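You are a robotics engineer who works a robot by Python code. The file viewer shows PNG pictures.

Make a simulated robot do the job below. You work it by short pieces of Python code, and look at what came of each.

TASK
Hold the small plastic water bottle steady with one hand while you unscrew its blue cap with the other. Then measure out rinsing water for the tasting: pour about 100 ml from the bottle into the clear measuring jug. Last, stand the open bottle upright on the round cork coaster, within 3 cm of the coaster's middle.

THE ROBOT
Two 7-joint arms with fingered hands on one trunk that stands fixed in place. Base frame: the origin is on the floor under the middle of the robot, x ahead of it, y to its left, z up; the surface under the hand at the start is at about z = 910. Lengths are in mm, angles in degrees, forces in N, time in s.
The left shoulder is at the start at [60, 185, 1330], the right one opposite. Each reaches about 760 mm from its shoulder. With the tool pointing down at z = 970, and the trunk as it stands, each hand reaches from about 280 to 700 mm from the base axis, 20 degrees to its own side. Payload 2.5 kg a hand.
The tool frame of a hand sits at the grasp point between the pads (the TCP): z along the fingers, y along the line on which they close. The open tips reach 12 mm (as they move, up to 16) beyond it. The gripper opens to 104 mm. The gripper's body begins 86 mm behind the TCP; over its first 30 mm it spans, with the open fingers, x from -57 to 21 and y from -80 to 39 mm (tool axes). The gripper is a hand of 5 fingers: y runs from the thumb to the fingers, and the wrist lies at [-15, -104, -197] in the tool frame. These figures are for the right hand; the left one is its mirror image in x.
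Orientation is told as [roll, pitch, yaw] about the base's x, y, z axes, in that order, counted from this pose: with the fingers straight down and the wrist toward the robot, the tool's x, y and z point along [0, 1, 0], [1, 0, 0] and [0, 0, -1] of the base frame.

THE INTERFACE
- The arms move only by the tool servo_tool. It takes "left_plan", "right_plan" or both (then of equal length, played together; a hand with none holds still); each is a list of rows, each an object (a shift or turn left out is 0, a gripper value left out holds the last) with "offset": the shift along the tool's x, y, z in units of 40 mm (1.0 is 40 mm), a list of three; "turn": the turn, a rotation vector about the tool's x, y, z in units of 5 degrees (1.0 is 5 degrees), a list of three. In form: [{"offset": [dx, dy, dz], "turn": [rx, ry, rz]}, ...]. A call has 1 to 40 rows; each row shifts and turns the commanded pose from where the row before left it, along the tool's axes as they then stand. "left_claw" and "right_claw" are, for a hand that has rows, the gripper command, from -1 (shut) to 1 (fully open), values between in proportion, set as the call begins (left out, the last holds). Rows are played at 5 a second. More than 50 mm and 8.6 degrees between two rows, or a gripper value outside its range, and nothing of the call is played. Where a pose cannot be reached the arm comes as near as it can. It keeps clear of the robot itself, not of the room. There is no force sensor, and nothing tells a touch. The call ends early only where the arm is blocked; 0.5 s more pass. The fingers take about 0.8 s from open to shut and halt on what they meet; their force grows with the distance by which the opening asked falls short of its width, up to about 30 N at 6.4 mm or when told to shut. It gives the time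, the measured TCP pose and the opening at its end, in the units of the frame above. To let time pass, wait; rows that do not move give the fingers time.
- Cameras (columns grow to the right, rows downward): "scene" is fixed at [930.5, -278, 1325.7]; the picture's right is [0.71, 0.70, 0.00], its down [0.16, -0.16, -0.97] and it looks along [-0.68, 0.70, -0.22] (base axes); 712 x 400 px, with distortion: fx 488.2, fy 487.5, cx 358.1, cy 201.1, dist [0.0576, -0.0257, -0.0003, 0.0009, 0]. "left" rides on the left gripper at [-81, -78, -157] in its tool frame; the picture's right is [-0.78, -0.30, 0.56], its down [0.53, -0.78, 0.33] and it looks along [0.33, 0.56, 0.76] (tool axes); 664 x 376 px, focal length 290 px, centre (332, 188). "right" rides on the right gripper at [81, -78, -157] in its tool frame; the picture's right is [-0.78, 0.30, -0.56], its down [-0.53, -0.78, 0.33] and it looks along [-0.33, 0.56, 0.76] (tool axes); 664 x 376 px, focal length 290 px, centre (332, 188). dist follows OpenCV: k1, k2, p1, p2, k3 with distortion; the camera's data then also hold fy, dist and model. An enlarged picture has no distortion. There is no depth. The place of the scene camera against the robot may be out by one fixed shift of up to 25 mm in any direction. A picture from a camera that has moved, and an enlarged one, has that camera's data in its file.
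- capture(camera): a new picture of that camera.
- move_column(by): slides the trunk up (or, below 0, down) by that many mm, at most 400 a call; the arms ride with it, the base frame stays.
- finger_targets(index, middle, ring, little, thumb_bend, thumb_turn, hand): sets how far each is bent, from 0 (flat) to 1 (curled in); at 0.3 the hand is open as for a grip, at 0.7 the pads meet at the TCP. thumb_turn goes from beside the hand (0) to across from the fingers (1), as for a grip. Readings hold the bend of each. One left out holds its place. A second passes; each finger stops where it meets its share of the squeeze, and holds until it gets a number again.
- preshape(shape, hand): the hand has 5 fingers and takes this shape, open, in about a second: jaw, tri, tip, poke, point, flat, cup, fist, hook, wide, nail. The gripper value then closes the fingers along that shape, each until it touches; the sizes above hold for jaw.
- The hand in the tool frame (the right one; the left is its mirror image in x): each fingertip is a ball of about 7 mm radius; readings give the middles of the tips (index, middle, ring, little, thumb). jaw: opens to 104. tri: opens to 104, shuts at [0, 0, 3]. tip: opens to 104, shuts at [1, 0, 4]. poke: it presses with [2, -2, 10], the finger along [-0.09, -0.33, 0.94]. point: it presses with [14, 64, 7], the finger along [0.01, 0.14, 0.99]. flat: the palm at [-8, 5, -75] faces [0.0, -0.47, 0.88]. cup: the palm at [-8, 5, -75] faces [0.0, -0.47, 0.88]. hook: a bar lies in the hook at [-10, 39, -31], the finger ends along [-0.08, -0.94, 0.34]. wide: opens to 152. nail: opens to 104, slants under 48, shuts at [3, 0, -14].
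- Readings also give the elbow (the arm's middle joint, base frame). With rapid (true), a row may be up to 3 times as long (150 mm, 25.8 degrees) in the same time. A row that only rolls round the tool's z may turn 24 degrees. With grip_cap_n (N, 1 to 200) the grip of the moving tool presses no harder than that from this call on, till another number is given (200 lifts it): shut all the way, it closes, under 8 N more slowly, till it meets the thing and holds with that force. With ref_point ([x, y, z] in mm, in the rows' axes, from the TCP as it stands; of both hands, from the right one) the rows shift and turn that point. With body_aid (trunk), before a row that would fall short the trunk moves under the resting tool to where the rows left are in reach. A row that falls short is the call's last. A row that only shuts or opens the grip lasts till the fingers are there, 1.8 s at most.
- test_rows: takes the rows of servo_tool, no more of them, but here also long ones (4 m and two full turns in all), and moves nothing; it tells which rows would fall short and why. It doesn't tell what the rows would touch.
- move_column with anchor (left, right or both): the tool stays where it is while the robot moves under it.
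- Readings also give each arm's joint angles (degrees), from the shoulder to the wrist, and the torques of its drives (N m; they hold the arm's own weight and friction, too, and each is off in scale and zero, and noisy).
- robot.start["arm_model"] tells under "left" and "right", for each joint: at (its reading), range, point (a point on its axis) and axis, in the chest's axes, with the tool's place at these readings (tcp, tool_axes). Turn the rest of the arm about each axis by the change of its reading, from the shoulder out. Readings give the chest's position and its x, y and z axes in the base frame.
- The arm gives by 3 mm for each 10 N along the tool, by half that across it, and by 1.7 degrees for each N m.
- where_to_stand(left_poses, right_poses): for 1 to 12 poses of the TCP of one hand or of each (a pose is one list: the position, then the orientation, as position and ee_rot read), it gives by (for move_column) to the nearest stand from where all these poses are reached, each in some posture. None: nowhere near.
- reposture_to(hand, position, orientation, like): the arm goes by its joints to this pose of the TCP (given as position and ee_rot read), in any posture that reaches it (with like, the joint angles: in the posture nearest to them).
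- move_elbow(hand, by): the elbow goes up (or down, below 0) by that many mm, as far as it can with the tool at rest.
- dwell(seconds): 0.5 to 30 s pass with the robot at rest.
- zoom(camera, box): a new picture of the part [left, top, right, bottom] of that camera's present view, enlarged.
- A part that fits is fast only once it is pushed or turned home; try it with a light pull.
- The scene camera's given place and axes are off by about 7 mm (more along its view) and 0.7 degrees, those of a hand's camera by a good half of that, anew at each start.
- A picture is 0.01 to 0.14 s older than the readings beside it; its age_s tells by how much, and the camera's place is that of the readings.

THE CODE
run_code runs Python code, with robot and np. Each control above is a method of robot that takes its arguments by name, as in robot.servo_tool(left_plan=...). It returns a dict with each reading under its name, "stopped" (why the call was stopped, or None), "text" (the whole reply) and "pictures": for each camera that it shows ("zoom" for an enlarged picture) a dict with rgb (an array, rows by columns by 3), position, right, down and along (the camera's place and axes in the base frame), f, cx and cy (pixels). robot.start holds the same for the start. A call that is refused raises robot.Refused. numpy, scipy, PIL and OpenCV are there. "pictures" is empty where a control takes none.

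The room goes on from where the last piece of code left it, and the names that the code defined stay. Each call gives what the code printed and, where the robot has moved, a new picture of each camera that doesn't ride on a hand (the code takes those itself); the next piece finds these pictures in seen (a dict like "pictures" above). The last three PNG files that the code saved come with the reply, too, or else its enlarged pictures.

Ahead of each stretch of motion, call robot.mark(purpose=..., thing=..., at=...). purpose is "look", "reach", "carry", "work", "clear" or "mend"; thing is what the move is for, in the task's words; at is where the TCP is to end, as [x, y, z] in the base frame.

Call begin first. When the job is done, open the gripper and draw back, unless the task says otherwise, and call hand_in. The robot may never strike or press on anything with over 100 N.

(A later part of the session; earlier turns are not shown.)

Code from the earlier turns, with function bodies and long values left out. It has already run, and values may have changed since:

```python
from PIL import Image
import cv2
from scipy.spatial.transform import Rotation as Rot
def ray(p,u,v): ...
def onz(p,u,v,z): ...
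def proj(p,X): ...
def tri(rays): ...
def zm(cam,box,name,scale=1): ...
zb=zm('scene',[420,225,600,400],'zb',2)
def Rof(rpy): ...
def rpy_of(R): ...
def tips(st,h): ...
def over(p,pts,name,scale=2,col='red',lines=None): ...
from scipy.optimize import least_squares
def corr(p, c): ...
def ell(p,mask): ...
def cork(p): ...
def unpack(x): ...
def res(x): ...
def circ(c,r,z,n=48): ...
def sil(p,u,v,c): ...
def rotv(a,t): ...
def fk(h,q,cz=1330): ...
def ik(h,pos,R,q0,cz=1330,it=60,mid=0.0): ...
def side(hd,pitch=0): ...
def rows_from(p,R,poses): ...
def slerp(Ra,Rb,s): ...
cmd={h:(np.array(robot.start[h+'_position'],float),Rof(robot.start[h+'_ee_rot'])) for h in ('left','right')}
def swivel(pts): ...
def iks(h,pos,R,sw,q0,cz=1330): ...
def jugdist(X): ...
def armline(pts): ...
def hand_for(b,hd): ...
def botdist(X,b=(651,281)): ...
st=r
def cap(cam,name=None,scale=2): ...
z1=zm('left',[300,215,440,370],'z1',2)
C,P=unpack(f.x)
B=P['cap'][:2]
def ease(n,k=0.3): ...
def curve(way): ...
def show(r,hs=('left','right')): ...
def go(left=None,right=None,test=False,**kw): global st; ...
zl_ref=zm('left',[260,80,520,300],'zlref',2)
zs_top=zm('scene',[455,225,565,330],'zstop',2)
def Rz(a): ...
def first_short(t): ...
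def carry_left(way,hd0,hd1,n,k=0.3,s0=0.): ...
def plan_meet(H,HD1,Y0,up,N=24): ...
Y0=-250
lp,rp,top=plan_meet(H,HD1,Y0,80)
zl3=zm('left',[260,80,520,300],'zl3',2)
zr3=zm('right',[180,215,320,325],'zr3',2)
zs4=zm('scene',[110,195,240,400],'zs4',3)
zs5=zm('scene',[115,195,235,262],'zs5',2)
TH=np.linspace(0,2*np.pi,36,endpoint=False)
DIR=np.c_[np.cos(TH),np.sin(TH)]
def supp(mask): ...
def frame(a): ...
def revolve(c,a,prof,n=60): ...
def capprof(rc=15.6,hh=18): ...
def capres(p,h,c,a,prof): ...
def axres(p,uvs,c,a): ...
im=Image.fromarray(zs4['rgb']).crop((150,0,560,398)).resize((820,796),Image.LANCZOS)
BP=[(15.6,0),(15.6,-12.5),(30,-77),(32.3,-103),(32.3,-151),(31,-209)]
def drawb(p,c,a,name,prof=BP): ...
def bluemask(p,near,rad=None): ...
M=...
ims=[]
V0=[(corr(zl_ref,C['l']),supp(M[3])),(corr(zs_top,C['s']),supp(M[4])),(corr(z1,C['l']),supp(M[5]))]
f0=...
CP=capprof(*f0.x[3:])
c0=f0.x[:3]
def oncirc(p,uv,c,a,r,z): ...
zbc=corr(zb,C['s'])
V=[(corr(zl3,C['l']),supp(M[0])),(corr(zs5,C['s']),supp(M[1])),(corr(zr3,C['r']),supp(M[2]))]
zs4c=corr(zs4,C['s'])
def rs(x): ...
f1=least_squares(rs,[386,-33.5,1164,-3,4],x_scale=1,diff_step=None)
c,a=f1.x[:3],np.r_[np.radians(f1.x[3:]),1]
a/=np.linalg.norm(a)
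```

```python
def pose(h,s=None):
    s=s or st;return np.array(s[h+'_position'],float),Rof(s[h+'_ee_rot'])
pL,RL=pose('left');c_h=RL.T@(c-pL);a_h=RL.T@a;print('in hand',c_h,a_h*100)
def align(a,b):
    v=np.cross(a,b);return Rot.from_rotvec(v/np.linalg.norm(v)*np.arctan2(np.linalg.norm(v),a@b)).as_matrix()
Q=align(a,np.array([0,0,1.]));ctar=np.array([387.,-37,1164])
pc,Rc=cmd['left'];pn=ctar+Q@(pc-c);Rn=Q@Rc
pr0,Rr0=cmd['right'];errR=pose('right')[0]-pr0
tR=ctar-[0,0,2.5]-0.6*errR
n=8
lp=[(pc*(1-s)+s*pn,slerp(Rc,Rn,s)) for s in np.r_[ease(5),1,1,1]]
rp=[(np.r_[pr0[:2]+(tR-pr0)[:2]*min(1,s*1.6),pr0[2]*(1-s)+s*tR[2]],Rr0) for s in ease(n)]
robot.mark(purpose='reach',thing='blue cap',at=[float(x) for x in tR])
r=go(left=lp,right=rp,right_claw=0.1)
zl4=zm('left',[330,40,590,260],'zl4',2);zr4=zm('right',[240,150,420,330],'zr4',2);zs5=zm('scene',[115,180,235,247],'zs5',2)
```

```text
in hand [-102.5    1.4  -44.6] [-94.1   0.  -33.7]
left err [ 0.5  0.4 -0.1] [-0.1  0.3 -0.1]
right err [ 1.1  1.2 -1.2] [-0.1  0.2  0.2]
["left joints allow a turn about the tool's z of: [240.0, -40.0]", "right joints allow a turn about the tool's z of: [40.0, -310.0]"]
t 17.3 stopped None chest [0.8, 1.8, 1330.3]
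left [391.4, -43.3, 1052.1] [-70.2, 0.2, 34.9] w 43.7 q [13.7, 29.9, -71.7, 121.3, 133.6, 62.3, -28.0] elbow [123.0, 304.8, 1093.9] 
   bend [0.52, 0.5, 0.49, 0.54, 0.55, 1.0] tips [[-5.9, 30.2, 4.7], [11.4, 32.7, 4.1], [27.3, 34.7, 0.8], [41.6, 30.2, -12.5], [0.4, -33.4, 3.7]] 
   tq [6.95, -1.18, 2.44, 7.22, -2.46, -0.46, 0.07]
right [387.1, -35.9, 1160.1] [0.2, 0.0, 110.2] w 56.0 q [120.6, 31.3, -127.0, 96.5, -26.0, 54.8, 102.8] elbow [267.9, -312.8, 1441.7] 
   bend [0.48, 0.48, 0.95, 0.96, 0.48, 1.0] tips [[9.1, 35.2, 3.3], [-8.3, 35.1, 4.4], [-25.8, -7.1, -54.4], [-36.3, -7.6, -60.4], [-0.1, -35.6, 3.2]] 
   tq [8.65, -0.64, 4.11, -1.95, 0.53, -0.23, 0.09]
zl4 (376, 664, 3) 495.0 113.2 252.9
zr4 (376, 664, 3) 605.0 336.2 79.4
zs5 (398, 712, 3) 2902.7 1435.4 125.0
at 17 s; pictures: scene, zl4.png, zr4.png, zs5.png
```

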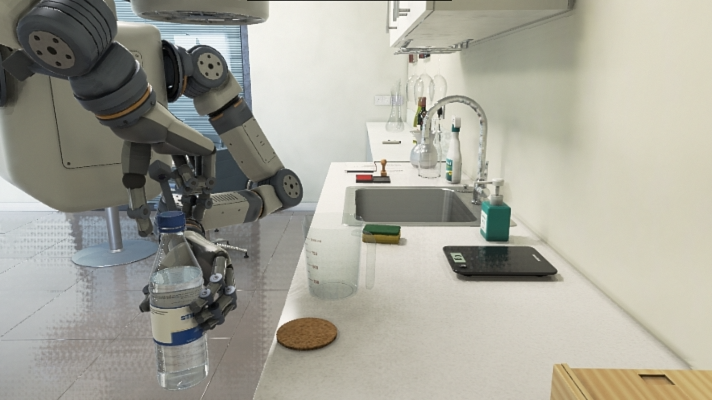

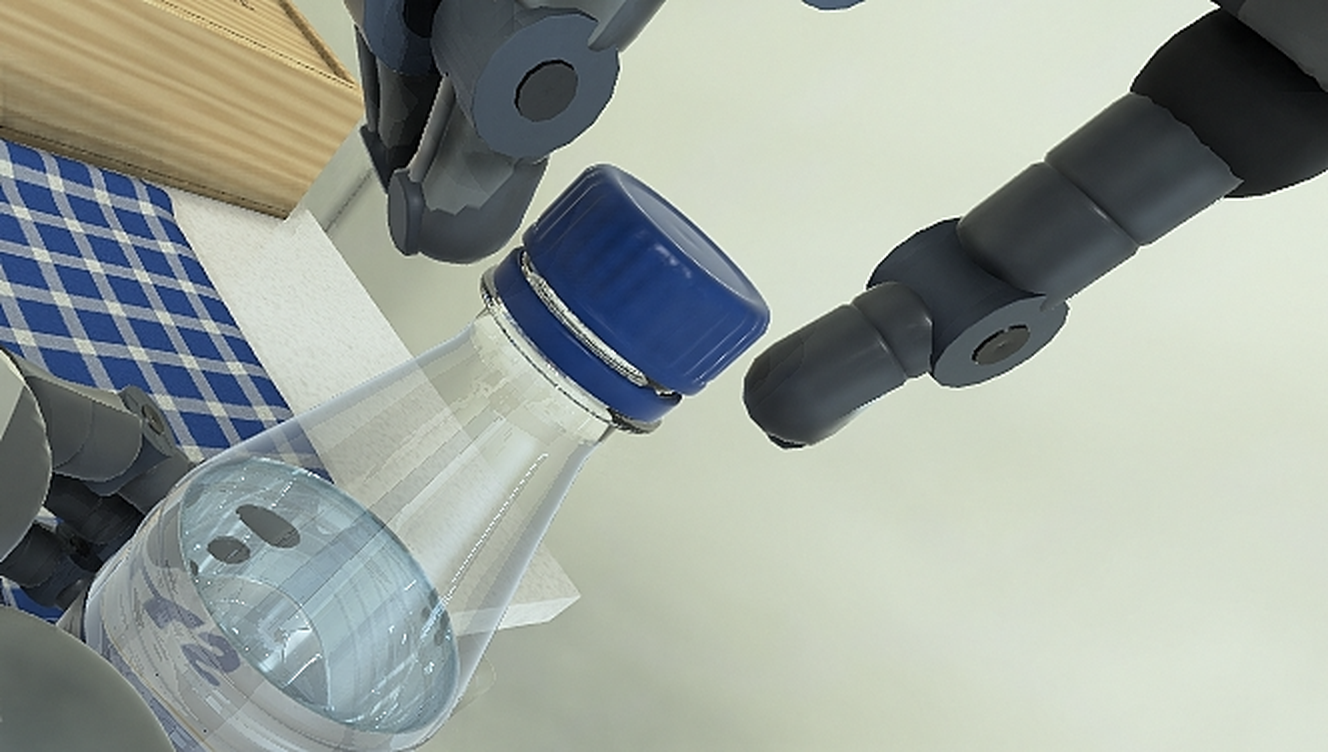

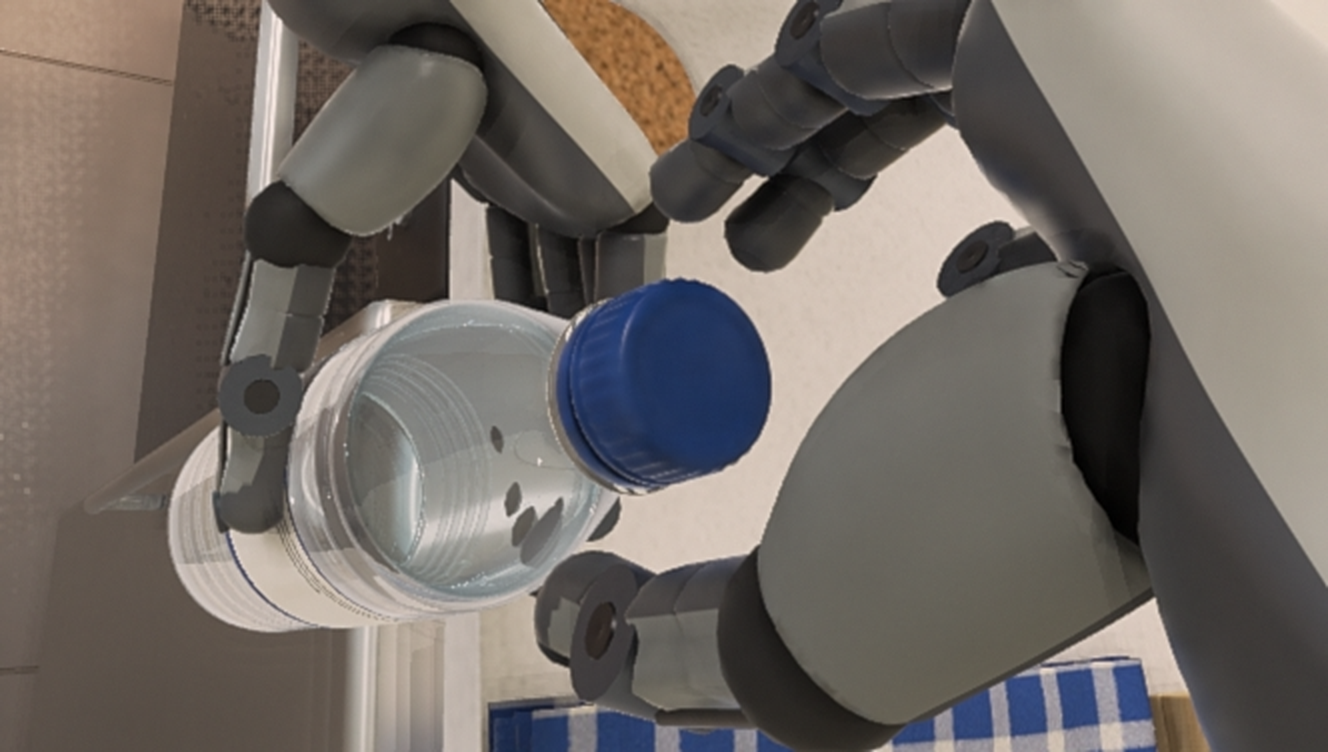

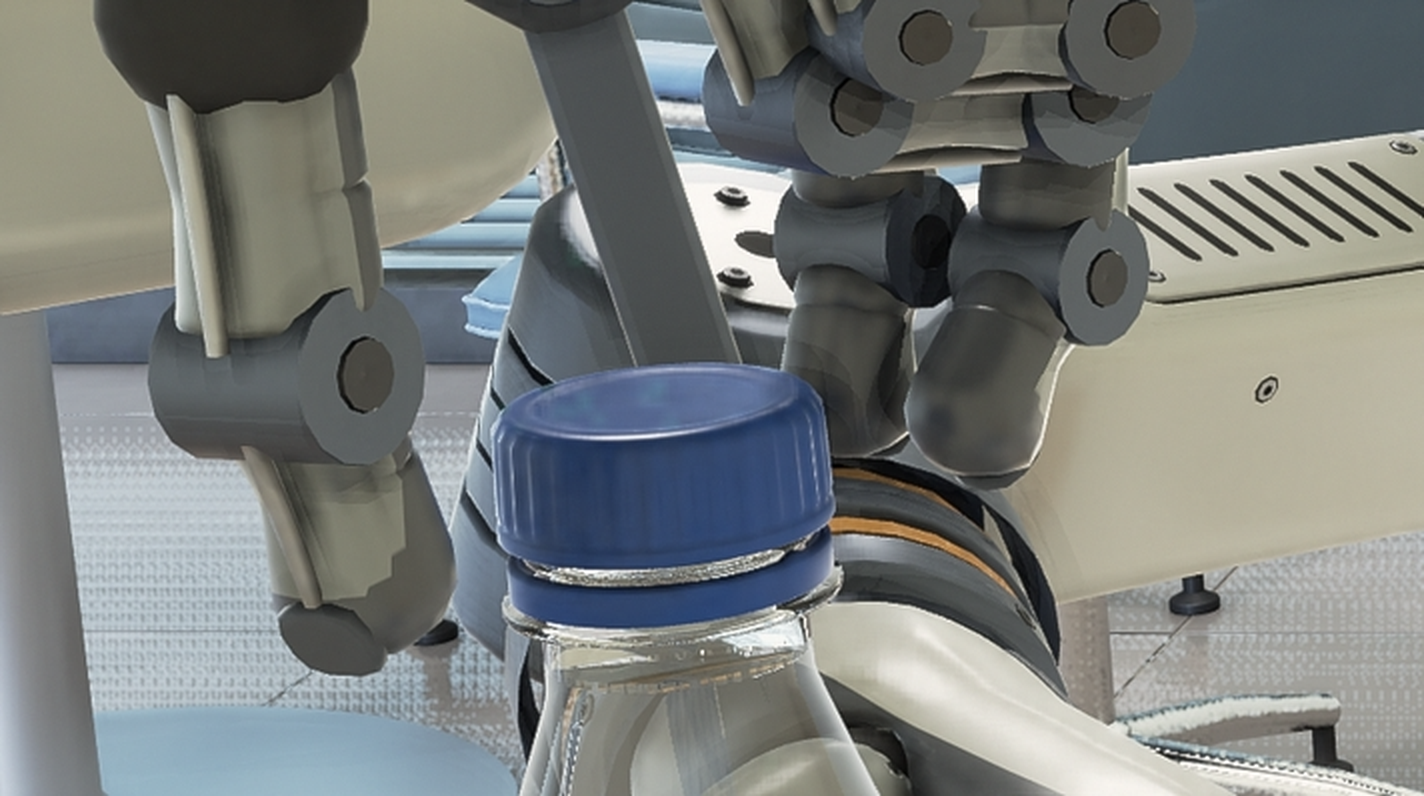

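```python
Vl,Vr,Vs=corr(zl4,C['l']),corr(zr4,C['r']),corr(zs5,C['s'])
pR,RR=pose('right');tr_=tips(st,'right')
def T(*a): return tri([ray(p,u/2,v/2) for p,(u,v) in a])
capc,e=T((Vl,(687,242)),(Vr,(698,373)),(Vs,(660,403)));print('cap',capc,e,'in tool',RR.T@(capc-pR))
for n,i,a_ in [('index',0,((Vl,(470,205)),(Vr,(686,186)),(Vs,(845,395)))),('middle',1,((Vr,(762,234)),(Vs,(972,415)))),('thumb',4,((Vl,(795,392)),(Vr,(583,617)),(Vs,(368,580))))]:
    X,e=T(*a_);print(n,RR.T@(X-pR),e,st['right_fingertips'][i])
pL,RL=pose('left');print('by left hand',pL+RL@c_h)
for p,n in ((Vl,'a'),(Vr,'b'),(Vs,'c')): over(p,np.vstack([tr_[[0,1,4]],capc]),n,lines=[circ(capc,15.6,capc[2])])
```

```text
cap [ 385.4  -35.6 1164.4] [0.4, 0.3, 0.3] in tool [ 1.5  0.9 -4.3]
index [10.6 34.3  3.9] [0.5, 0.3, 0.4] [9.1, 35.2, 3.3]
middle [-6.6 35.3  4.1] [0.3, 0.3] [-8.3, 35.1, 4.4]
thumb [  1.  -36.4   4.1] [1.3, 0.8, 0.9] [-0.1, -35.6, 3.2]
by left hand [ 388.7  -36.4 1163.7]
at 17 s; pictures: a.png, b.png, c.png
```

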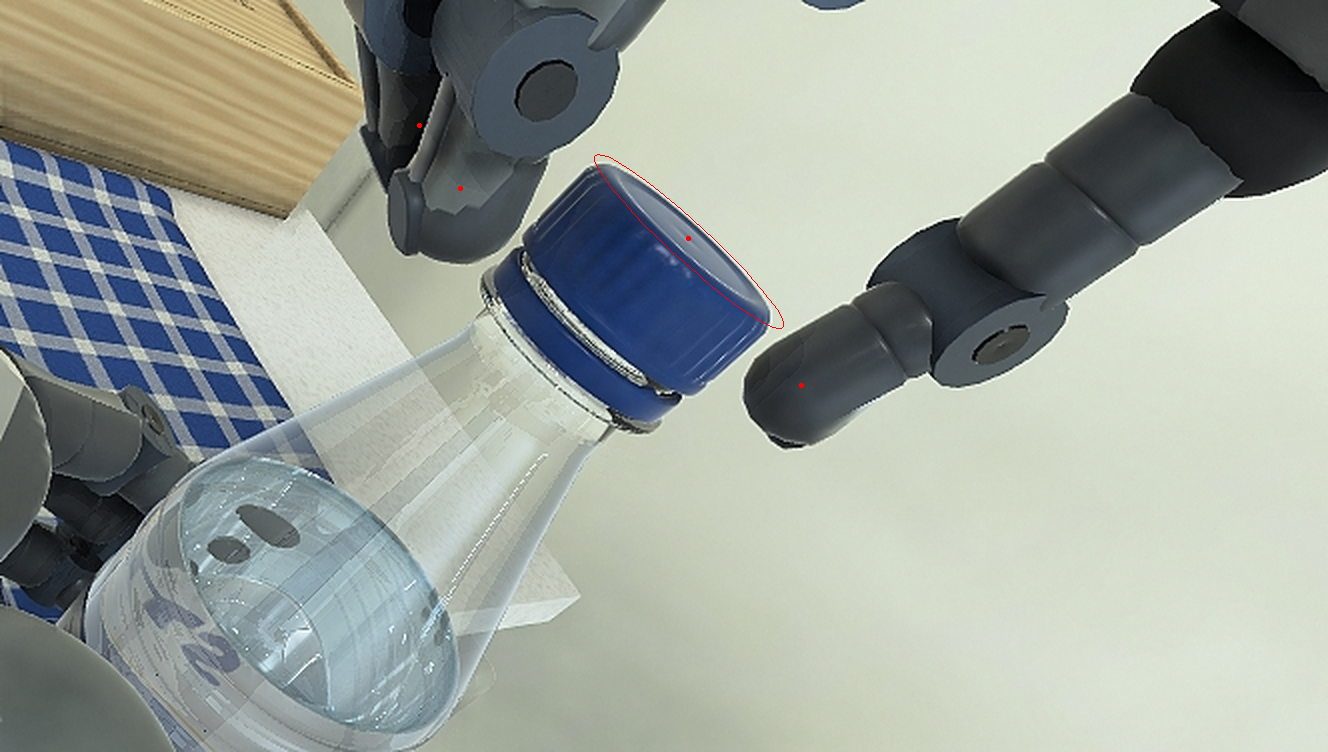

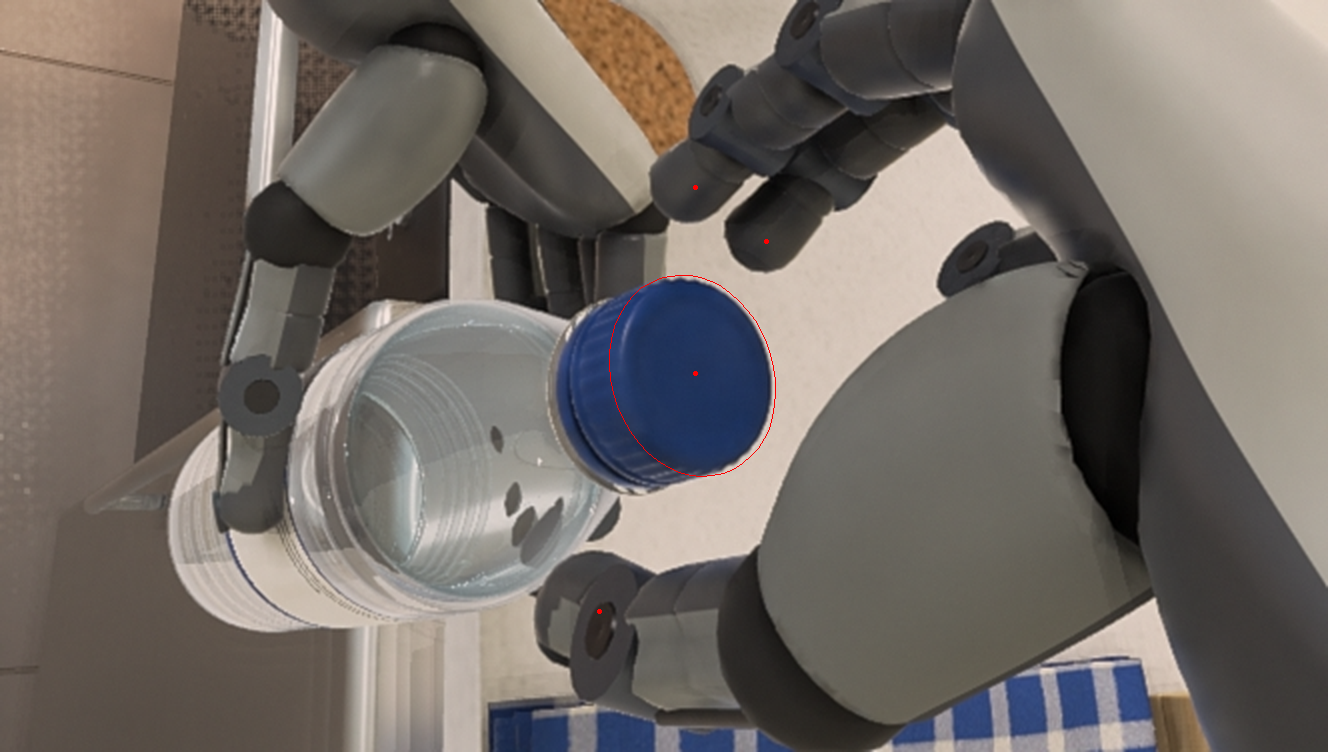

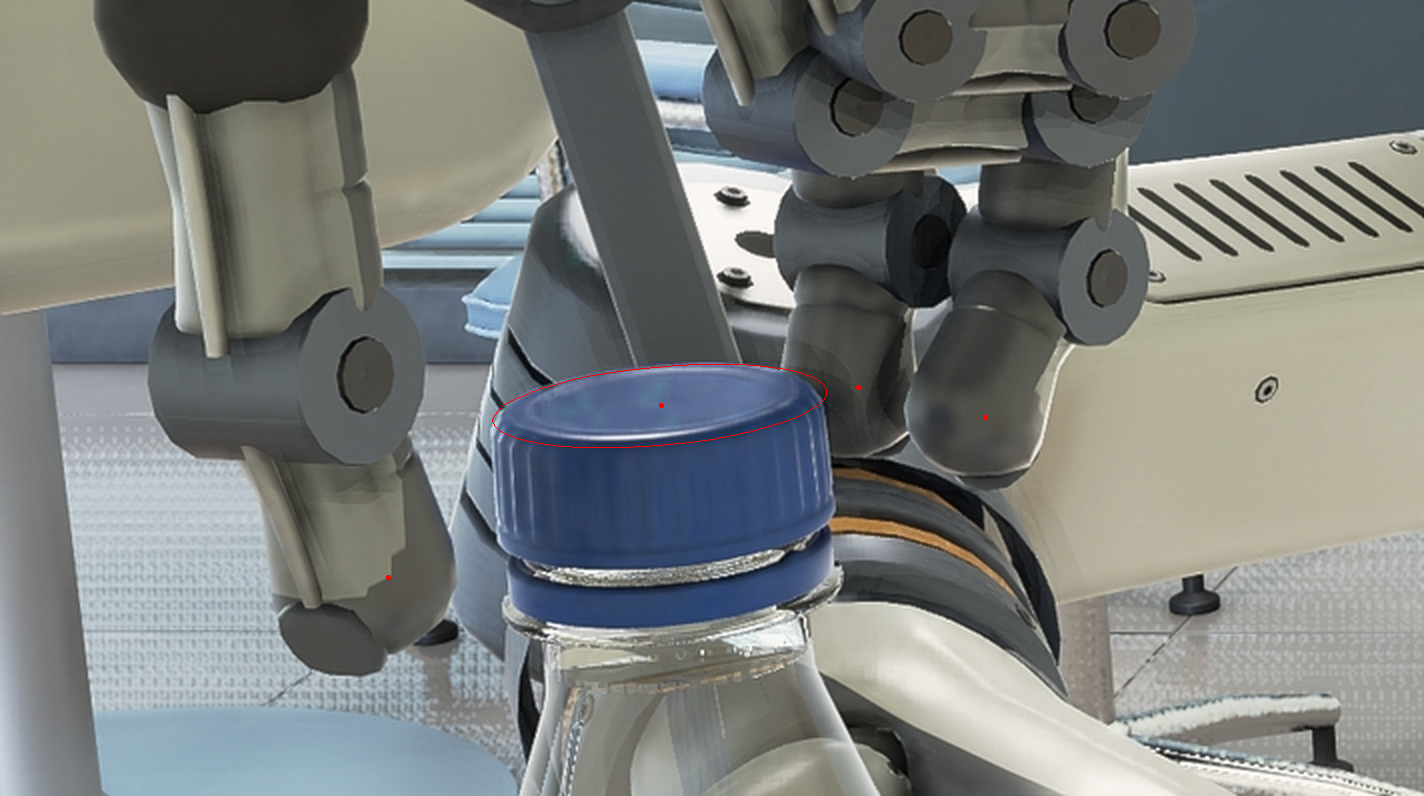

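```python
p,R=cmd['right'];p=p+R@np.array([0,0.6,-2.0])
robot.mark(purpose='work',thing='blue cap',at=[float(x) for x in p])
go(right=[(p,R)])
r=go(right=[cmd['right']],right_claw=-1)
zA=zm('left',[330,40,590,260],'zA',2);sA=zm('scene',[110,190,250,400],'sA',2)
yaw=Y0
def roll(y0,y1,n,k=0.3):
    p=cmd['right'][0];return [(p,Rof([0,0,y0+(y1-y0)*s])) for s in ease(n,k)]
r=go(right=roll(Y0,Y0+100,11));yaw=Y0+100;show(r,['left'])
zB=zm('left',[330,40,590,260],'zB',2);sB=zm('scene',[110,190,250,400],'sB',2)
Image.fromarray(np.hstack([sA['rgb'][:,200:510],sB['rgb'][:,200:510]])).resize((1240,796),Image.LANCZOS).save('sAB.png')
for n_,z_ in (('zA',zA),('zB',zB)): Image.fromarray(z_['rgb']).resize((1328,752),Image.LANCZOS).save(n_+'.png')
```

```text
right err [0.6 0.4 0. ] [-0.   0.1  0.2]
["right joints allow a turn about the tool's z of: [40.0, -310.0]"]
t 17.9 stopped None chest [0.8, 1.8, 1330.3]
right [386.4, -36.2, 1163.3] [0.1, 0.0, 110.2] w 56.0 q [121.0, 31.3, -126.9, 96.6, -25.8, 54.9, 103.1] elbow [273.1, -313.6, 1443.6] 
   bend [0.48, 0.48, 0.95, 0.96, 0.48, 1.0] tips [[9.1, 35.2, 3.3], [-8.3, 35.1, 4.4], [-25.8, -7.1, -54.4], [-36.3, -7.6, -60.4], [-0.1, -35.6, 3.2]] 
   tq [8.97, -0.69, 4.36, -2.05, 0.64, -0.23, 0.06]
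right err [ 0.4  0.4 -0.3] [-0.1  0.2  0.2]
["right joints allow a turn about the tool's z of: [40.0, -310.0]"]
t 20.0 stopped None chest [0.8, 1.8, 1330.3]
right [386.2, -36.2, 1163.0] [0.2, 0.0, 110.2] w 20.0 q [120.9, 31.3, -126.9, 96.6, -25.8, 54.9, 103.0] elbow [273.1, -313.6, 1443.6] 
   bend [0.62, 0.62, 0.98, 0.99, 0.61, 1.0] tips [[8.5, 17.6, 4.1], [-11.5, 16.6, 4.1], [-24.7, -7.0, -59.9], [-36.2, -6.7, -66.1], [0.4, -18.4, 2.5]] 
   tq [8.32, -0.16, 4.65, -2.48, 0.62, -0.31, 0.05]
zA (376, 664, 3) 495.0 113.2 252.9
sA (398, 712, 3) 932.1 680.6 21.1
right err [ 0.3 -0.6 -1.3] [-0.4  0.   0.3]
["right joints allow a turn about the tool's z of: [140.0, -210.0]"]
t 22.7 stopped None chest [1.2, 1.0, 1330.4]
right [386.1, -37.2, 1162.0] [0.3, -0.2, -149.7] w 17.8 q [108.8, 2.2, -114.4, 67.5, -45.6, 110.0, 29.0] elbow [320.2, -176.1, 1409.6] 
   bend [0.69, 0.6, 1.0, 1.0, 0.62, 1.0] tips [[9.2, 9.8, 1.5], [-7.2, 19.6, 3.4], [-25.3, -4.4, -65.6], [-37.5, -5.2, -70.8], [-12.9, -18.8, 0.9]] 
   tq [10.41, 1.19, 3.74, -2.22, 0.51, 0.42, -0.03]
t 22.7 stopped None chest [1.2, 1.0, 1330.4]
left [391.0, -43.0, 1052.6] [-70.3, -0.3, 34.9] w 41.5 q [13.6, 30.1, -71.7, 121.5, 133.3, 62.3, -27.9] elbow [123.9, 305.0, 1094.9] 
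   bend [0.52, 0.5, 0.5, 0.54, 0.55, 1.0] tips [[-5.0, 30.1, 4.6], [11.4, 32.7, 4.1], [26.9, 34.1, -0.2], [41.9, 30.0, -12.3], [0.4, -33.4, 3.7]] 
   tq [5.64, -0.95, 1.86, 6.47, -1.95, -0.45, 0.06]
zB (376, 664, 3) 495.0 113.2 252.9
sB (398, 712, 3) 932.1 680.6 21.1
at 23 s; pictures: scene, sAB.png, zA.png, zB.png
```

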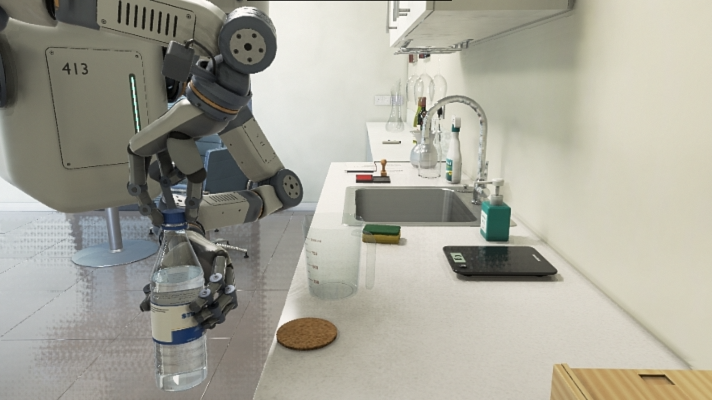

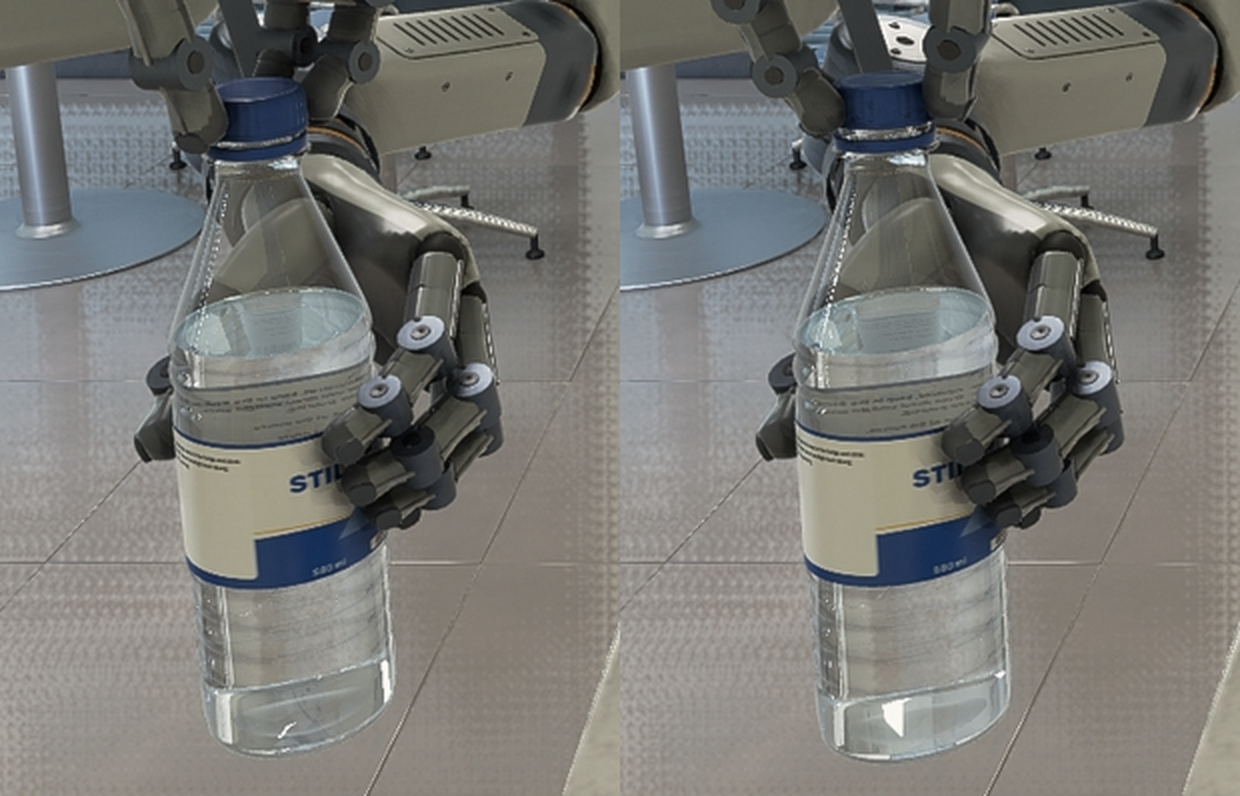

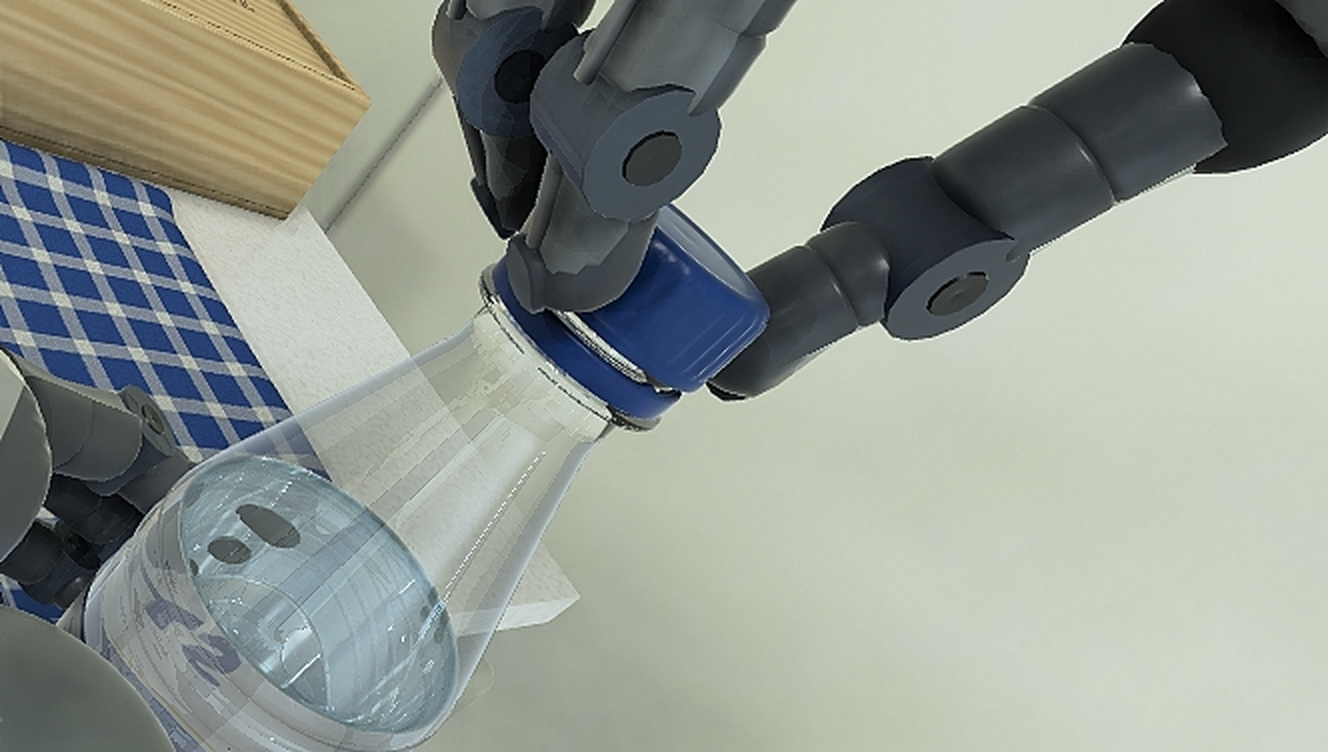

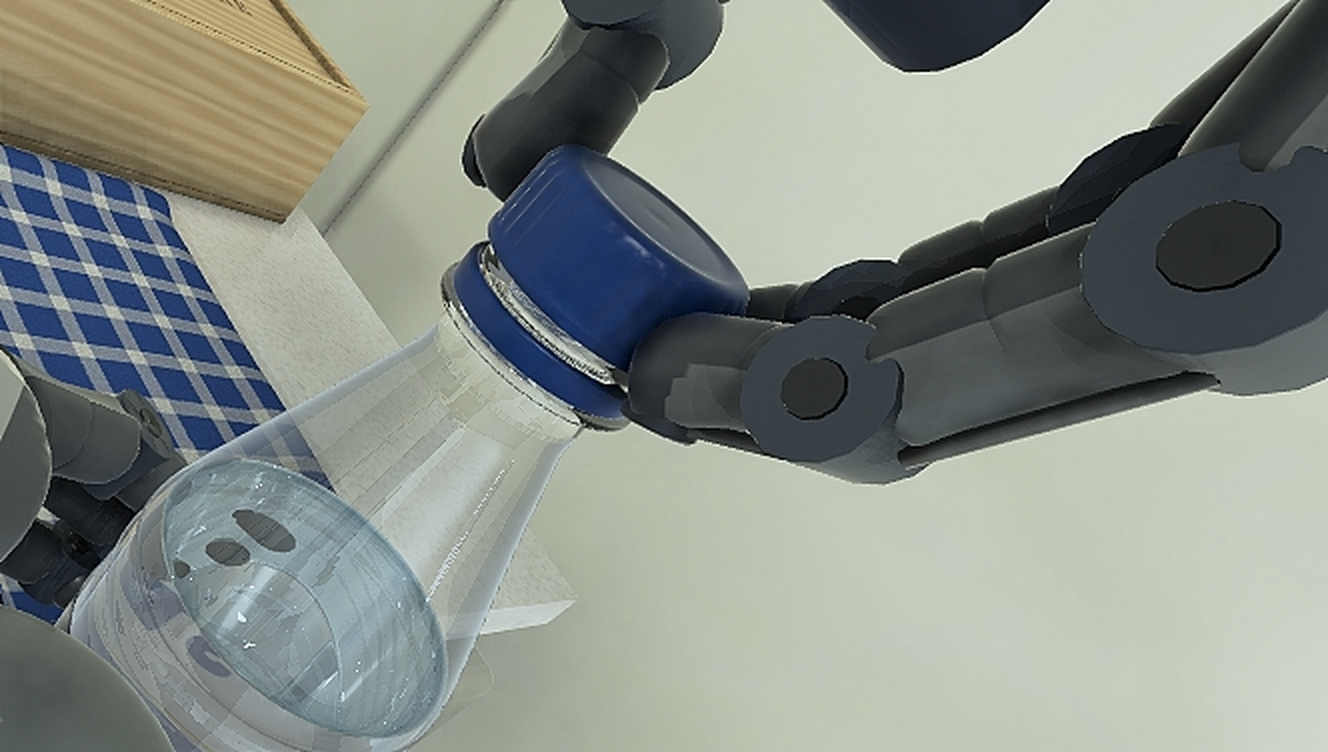

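```python
zr5=zm('right',[240,150,420,330],'zr5',2);zs5=zm('scene',[115,180,235,247],'zs5',2)
def capfit_left(z,near,c_init,a_init):
    m=bluemask(z,near);p=corr(z,C['l']);h=supp(m)
    return m,p,h
tp=np.array(st['right_fingertips'])[[0,1,4],:2]
ff=least_squares(lambda x:np.hypot(*(tp-x[:2]).T)-x[2],[0,0,19]);print(ff.x)
pR,RR=pose('right');print(pR+RR@np.r_[ff.x[:2],0])
print(T((corr(zB,C['l']),(657,220))) if False else '')
```

```text
zr5 (376, 664, 3) 605.0 336.2 79.4
zs5 (398, 712, 3) 2902.7 1435.4 125.0
[-7.7  0.1 19.5]
[ 382.1  -30.5 1162. ]
at 23 s; pictures: zr5.png, zs5.png
```

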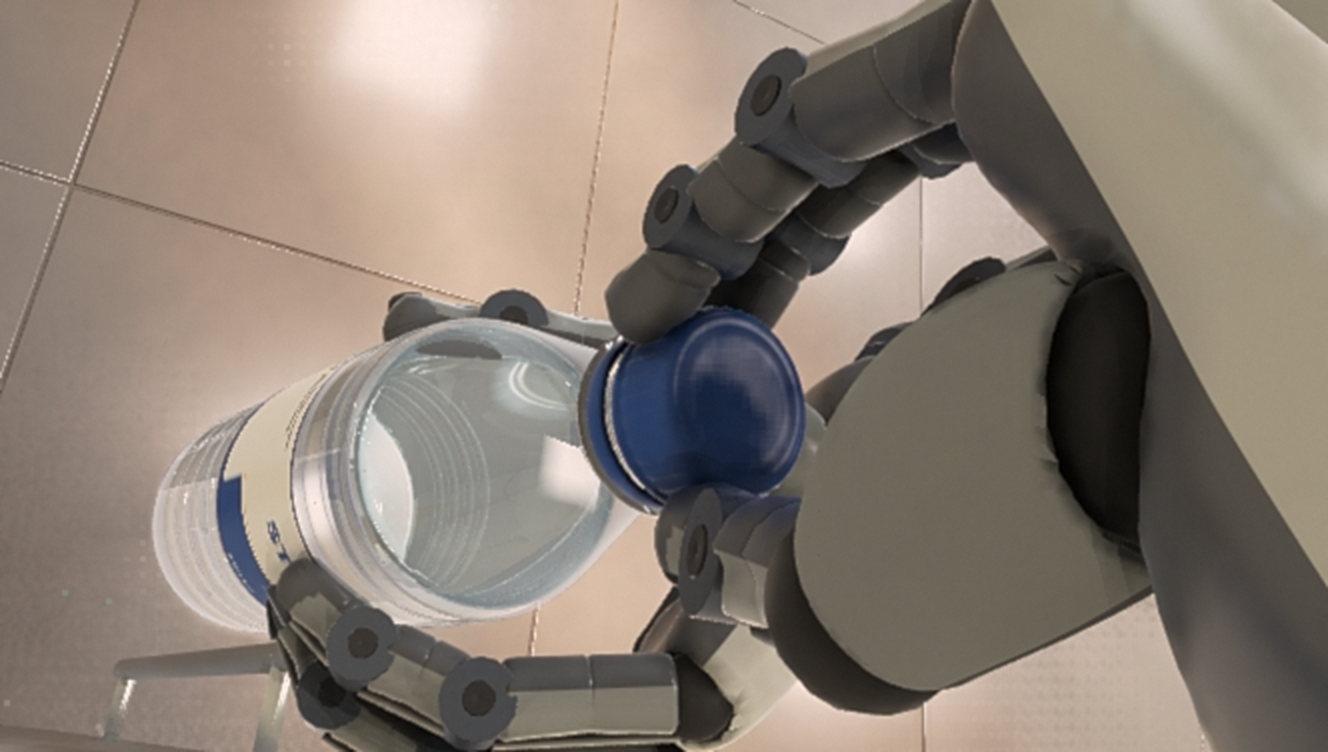

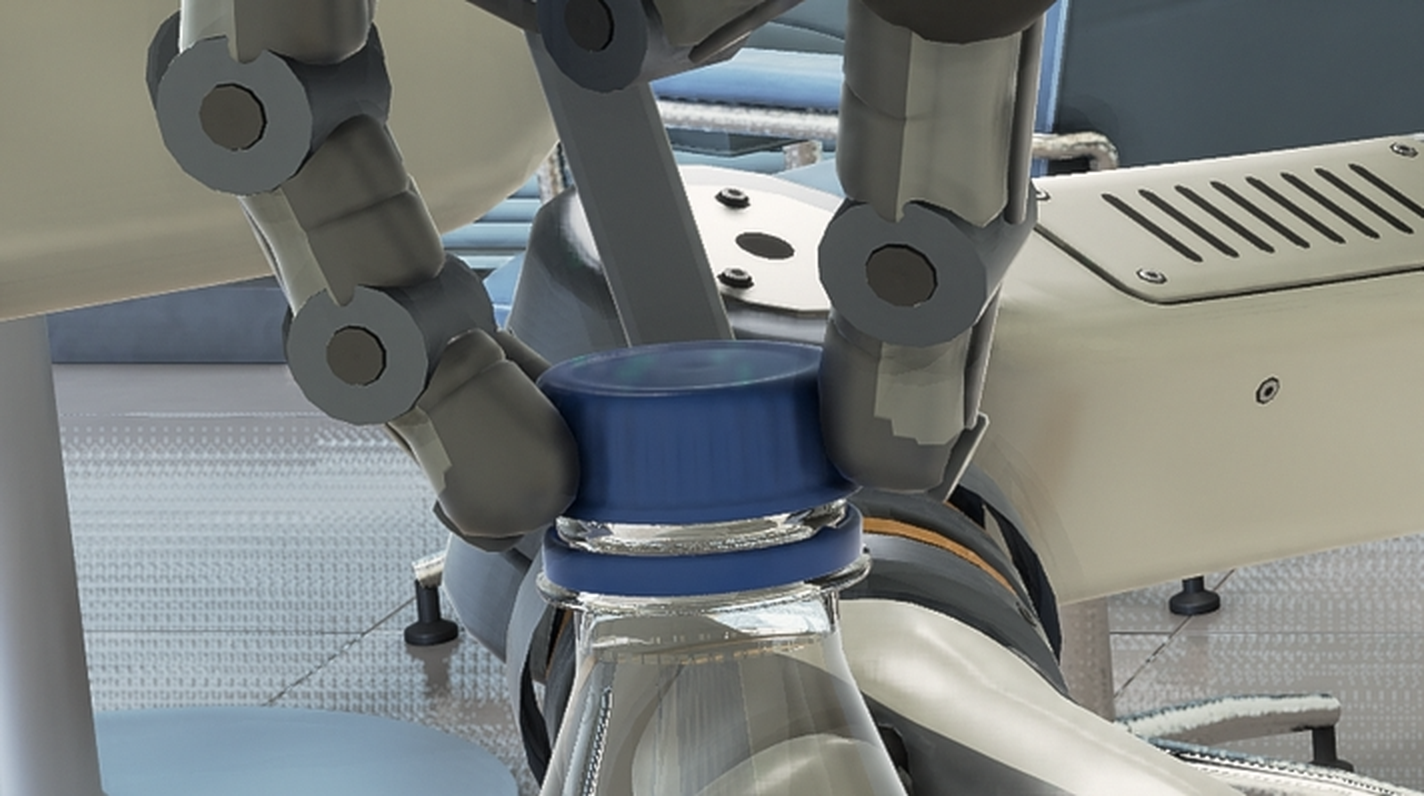

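```python
capc2,e=T((corr(zB,C['l']),(657,220)),(corr(zr5,C['r']),(745,400)),(corr(zs5,C['s']),(692,365)));print(capc2,e,RR.T@(capc2-pR))
off=np.array([-7.3,0.2,0])
def turn_about(y0,y1,n,off,dxy=(0,0),dz=0,k=0.15):
    p,R=cmd['right'];ax=p+R@off;out=[]
    for s in ease(n,k):
        R2=Rof([0,0,y0+(y1-y0)*s]);u=min(1,s*2.5);out.append((ax+np.r_[np.array(dxy)*u,dz*s]-R2@off,R2))
    return out
rp=turn_about(yaw,-50,14,off,dxy=(2.5,-3.5),dz=1.5)
print(max(np.linalg.norm(x['turn'])*5 for x in rows_from(*cmd['right'],rp)))
if 'every row' in go(right=rp,test=True):
    r=go(right=rp);yaw=-50;show(r,['left'])
    zC=zm('left',[330,40,590,260],'zC',2);zr5=zm('right',[240,150,420,330],'zr5',2);zs5=zm('scene',[115,180,235,247],'zs5',2)
```

```text
[ 379.8  -29.8 1165.4] [0.9, 0.9, 1.0] [-9.5  1.8 -3.4]
7.979177675475104
every row is in reach
right fingertips at the last pose, as now bent (base frame): [[404.0, -30.0, 1162.0], [397.0, -49.0, 1160.0], [369.0, -42.0, 1230.0], [359.0, -49.0, 1235.0], [368.0, -22.0, 1163.0]]
right err [ 0.   0.5 -1. ] [-0.3  0.1  0.1]
["right joints allow a turn about the tool's z of: [240.0, -110.0]"]
t 25.9 stopped None chest [1.2, 1.0, 1330.2]
right [390.0, -28.5, 1163.8] [-0.3, -0.2, -49.9] w 19.7 q [118.0, 7.7, -109.4, 109.0, -88.9, 98.4, -35.5] elbow [301.3, -201.7, 1449.9] 
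   bend [0.64, 0.62, 1.0, 1.0, 0.6, 1.0] tips [[8.1, 15.2, 3.6], [-8.9, 18.1, 3.6], [-25.3, -4.4, -65.6], [-37.5, -5.2, -70.8], [0.4, -20.1, 3.0]] 
   tq [8.36, 1.59, 3.76, -2.21, -0.74, 0.24, 0.03]
t 25.9 stopped None chest [1.2, 1.0, 1330.2]
left [390.9, -43.2, 1052.1] [-70.1, 0.2, 34.9] w 41.5 q [13.7, 30.0, -71.6, 121.6, 133.9, 62.6, -28.2] elbow [125.6, 302.8, 1094.4] 
   bend [0.51, 0.5, 0.49, 0.54, 0.55, 1.0] tips [[-5.1, 31.1, 3.9], [11.4, 32.7, 4.1], [28.1, 34.6, 0.0], [41.9, 30.0, -12.3], [-1.2, -32.4, 2.6]] 
   tq [6.22, -1.51, 1.98, 7.21, -2.5, -0.61, 0.01]
zC (376, 664, 3) 495.0 113.2 252.9
zr5 (376, 664, 3) 605.0 336.2 79.4
zs5 (398, 712, 3) 2902.7 1435.4 125.0
at 26 s; pictures: scene, zC.png, zr5.png, zs5.png
```

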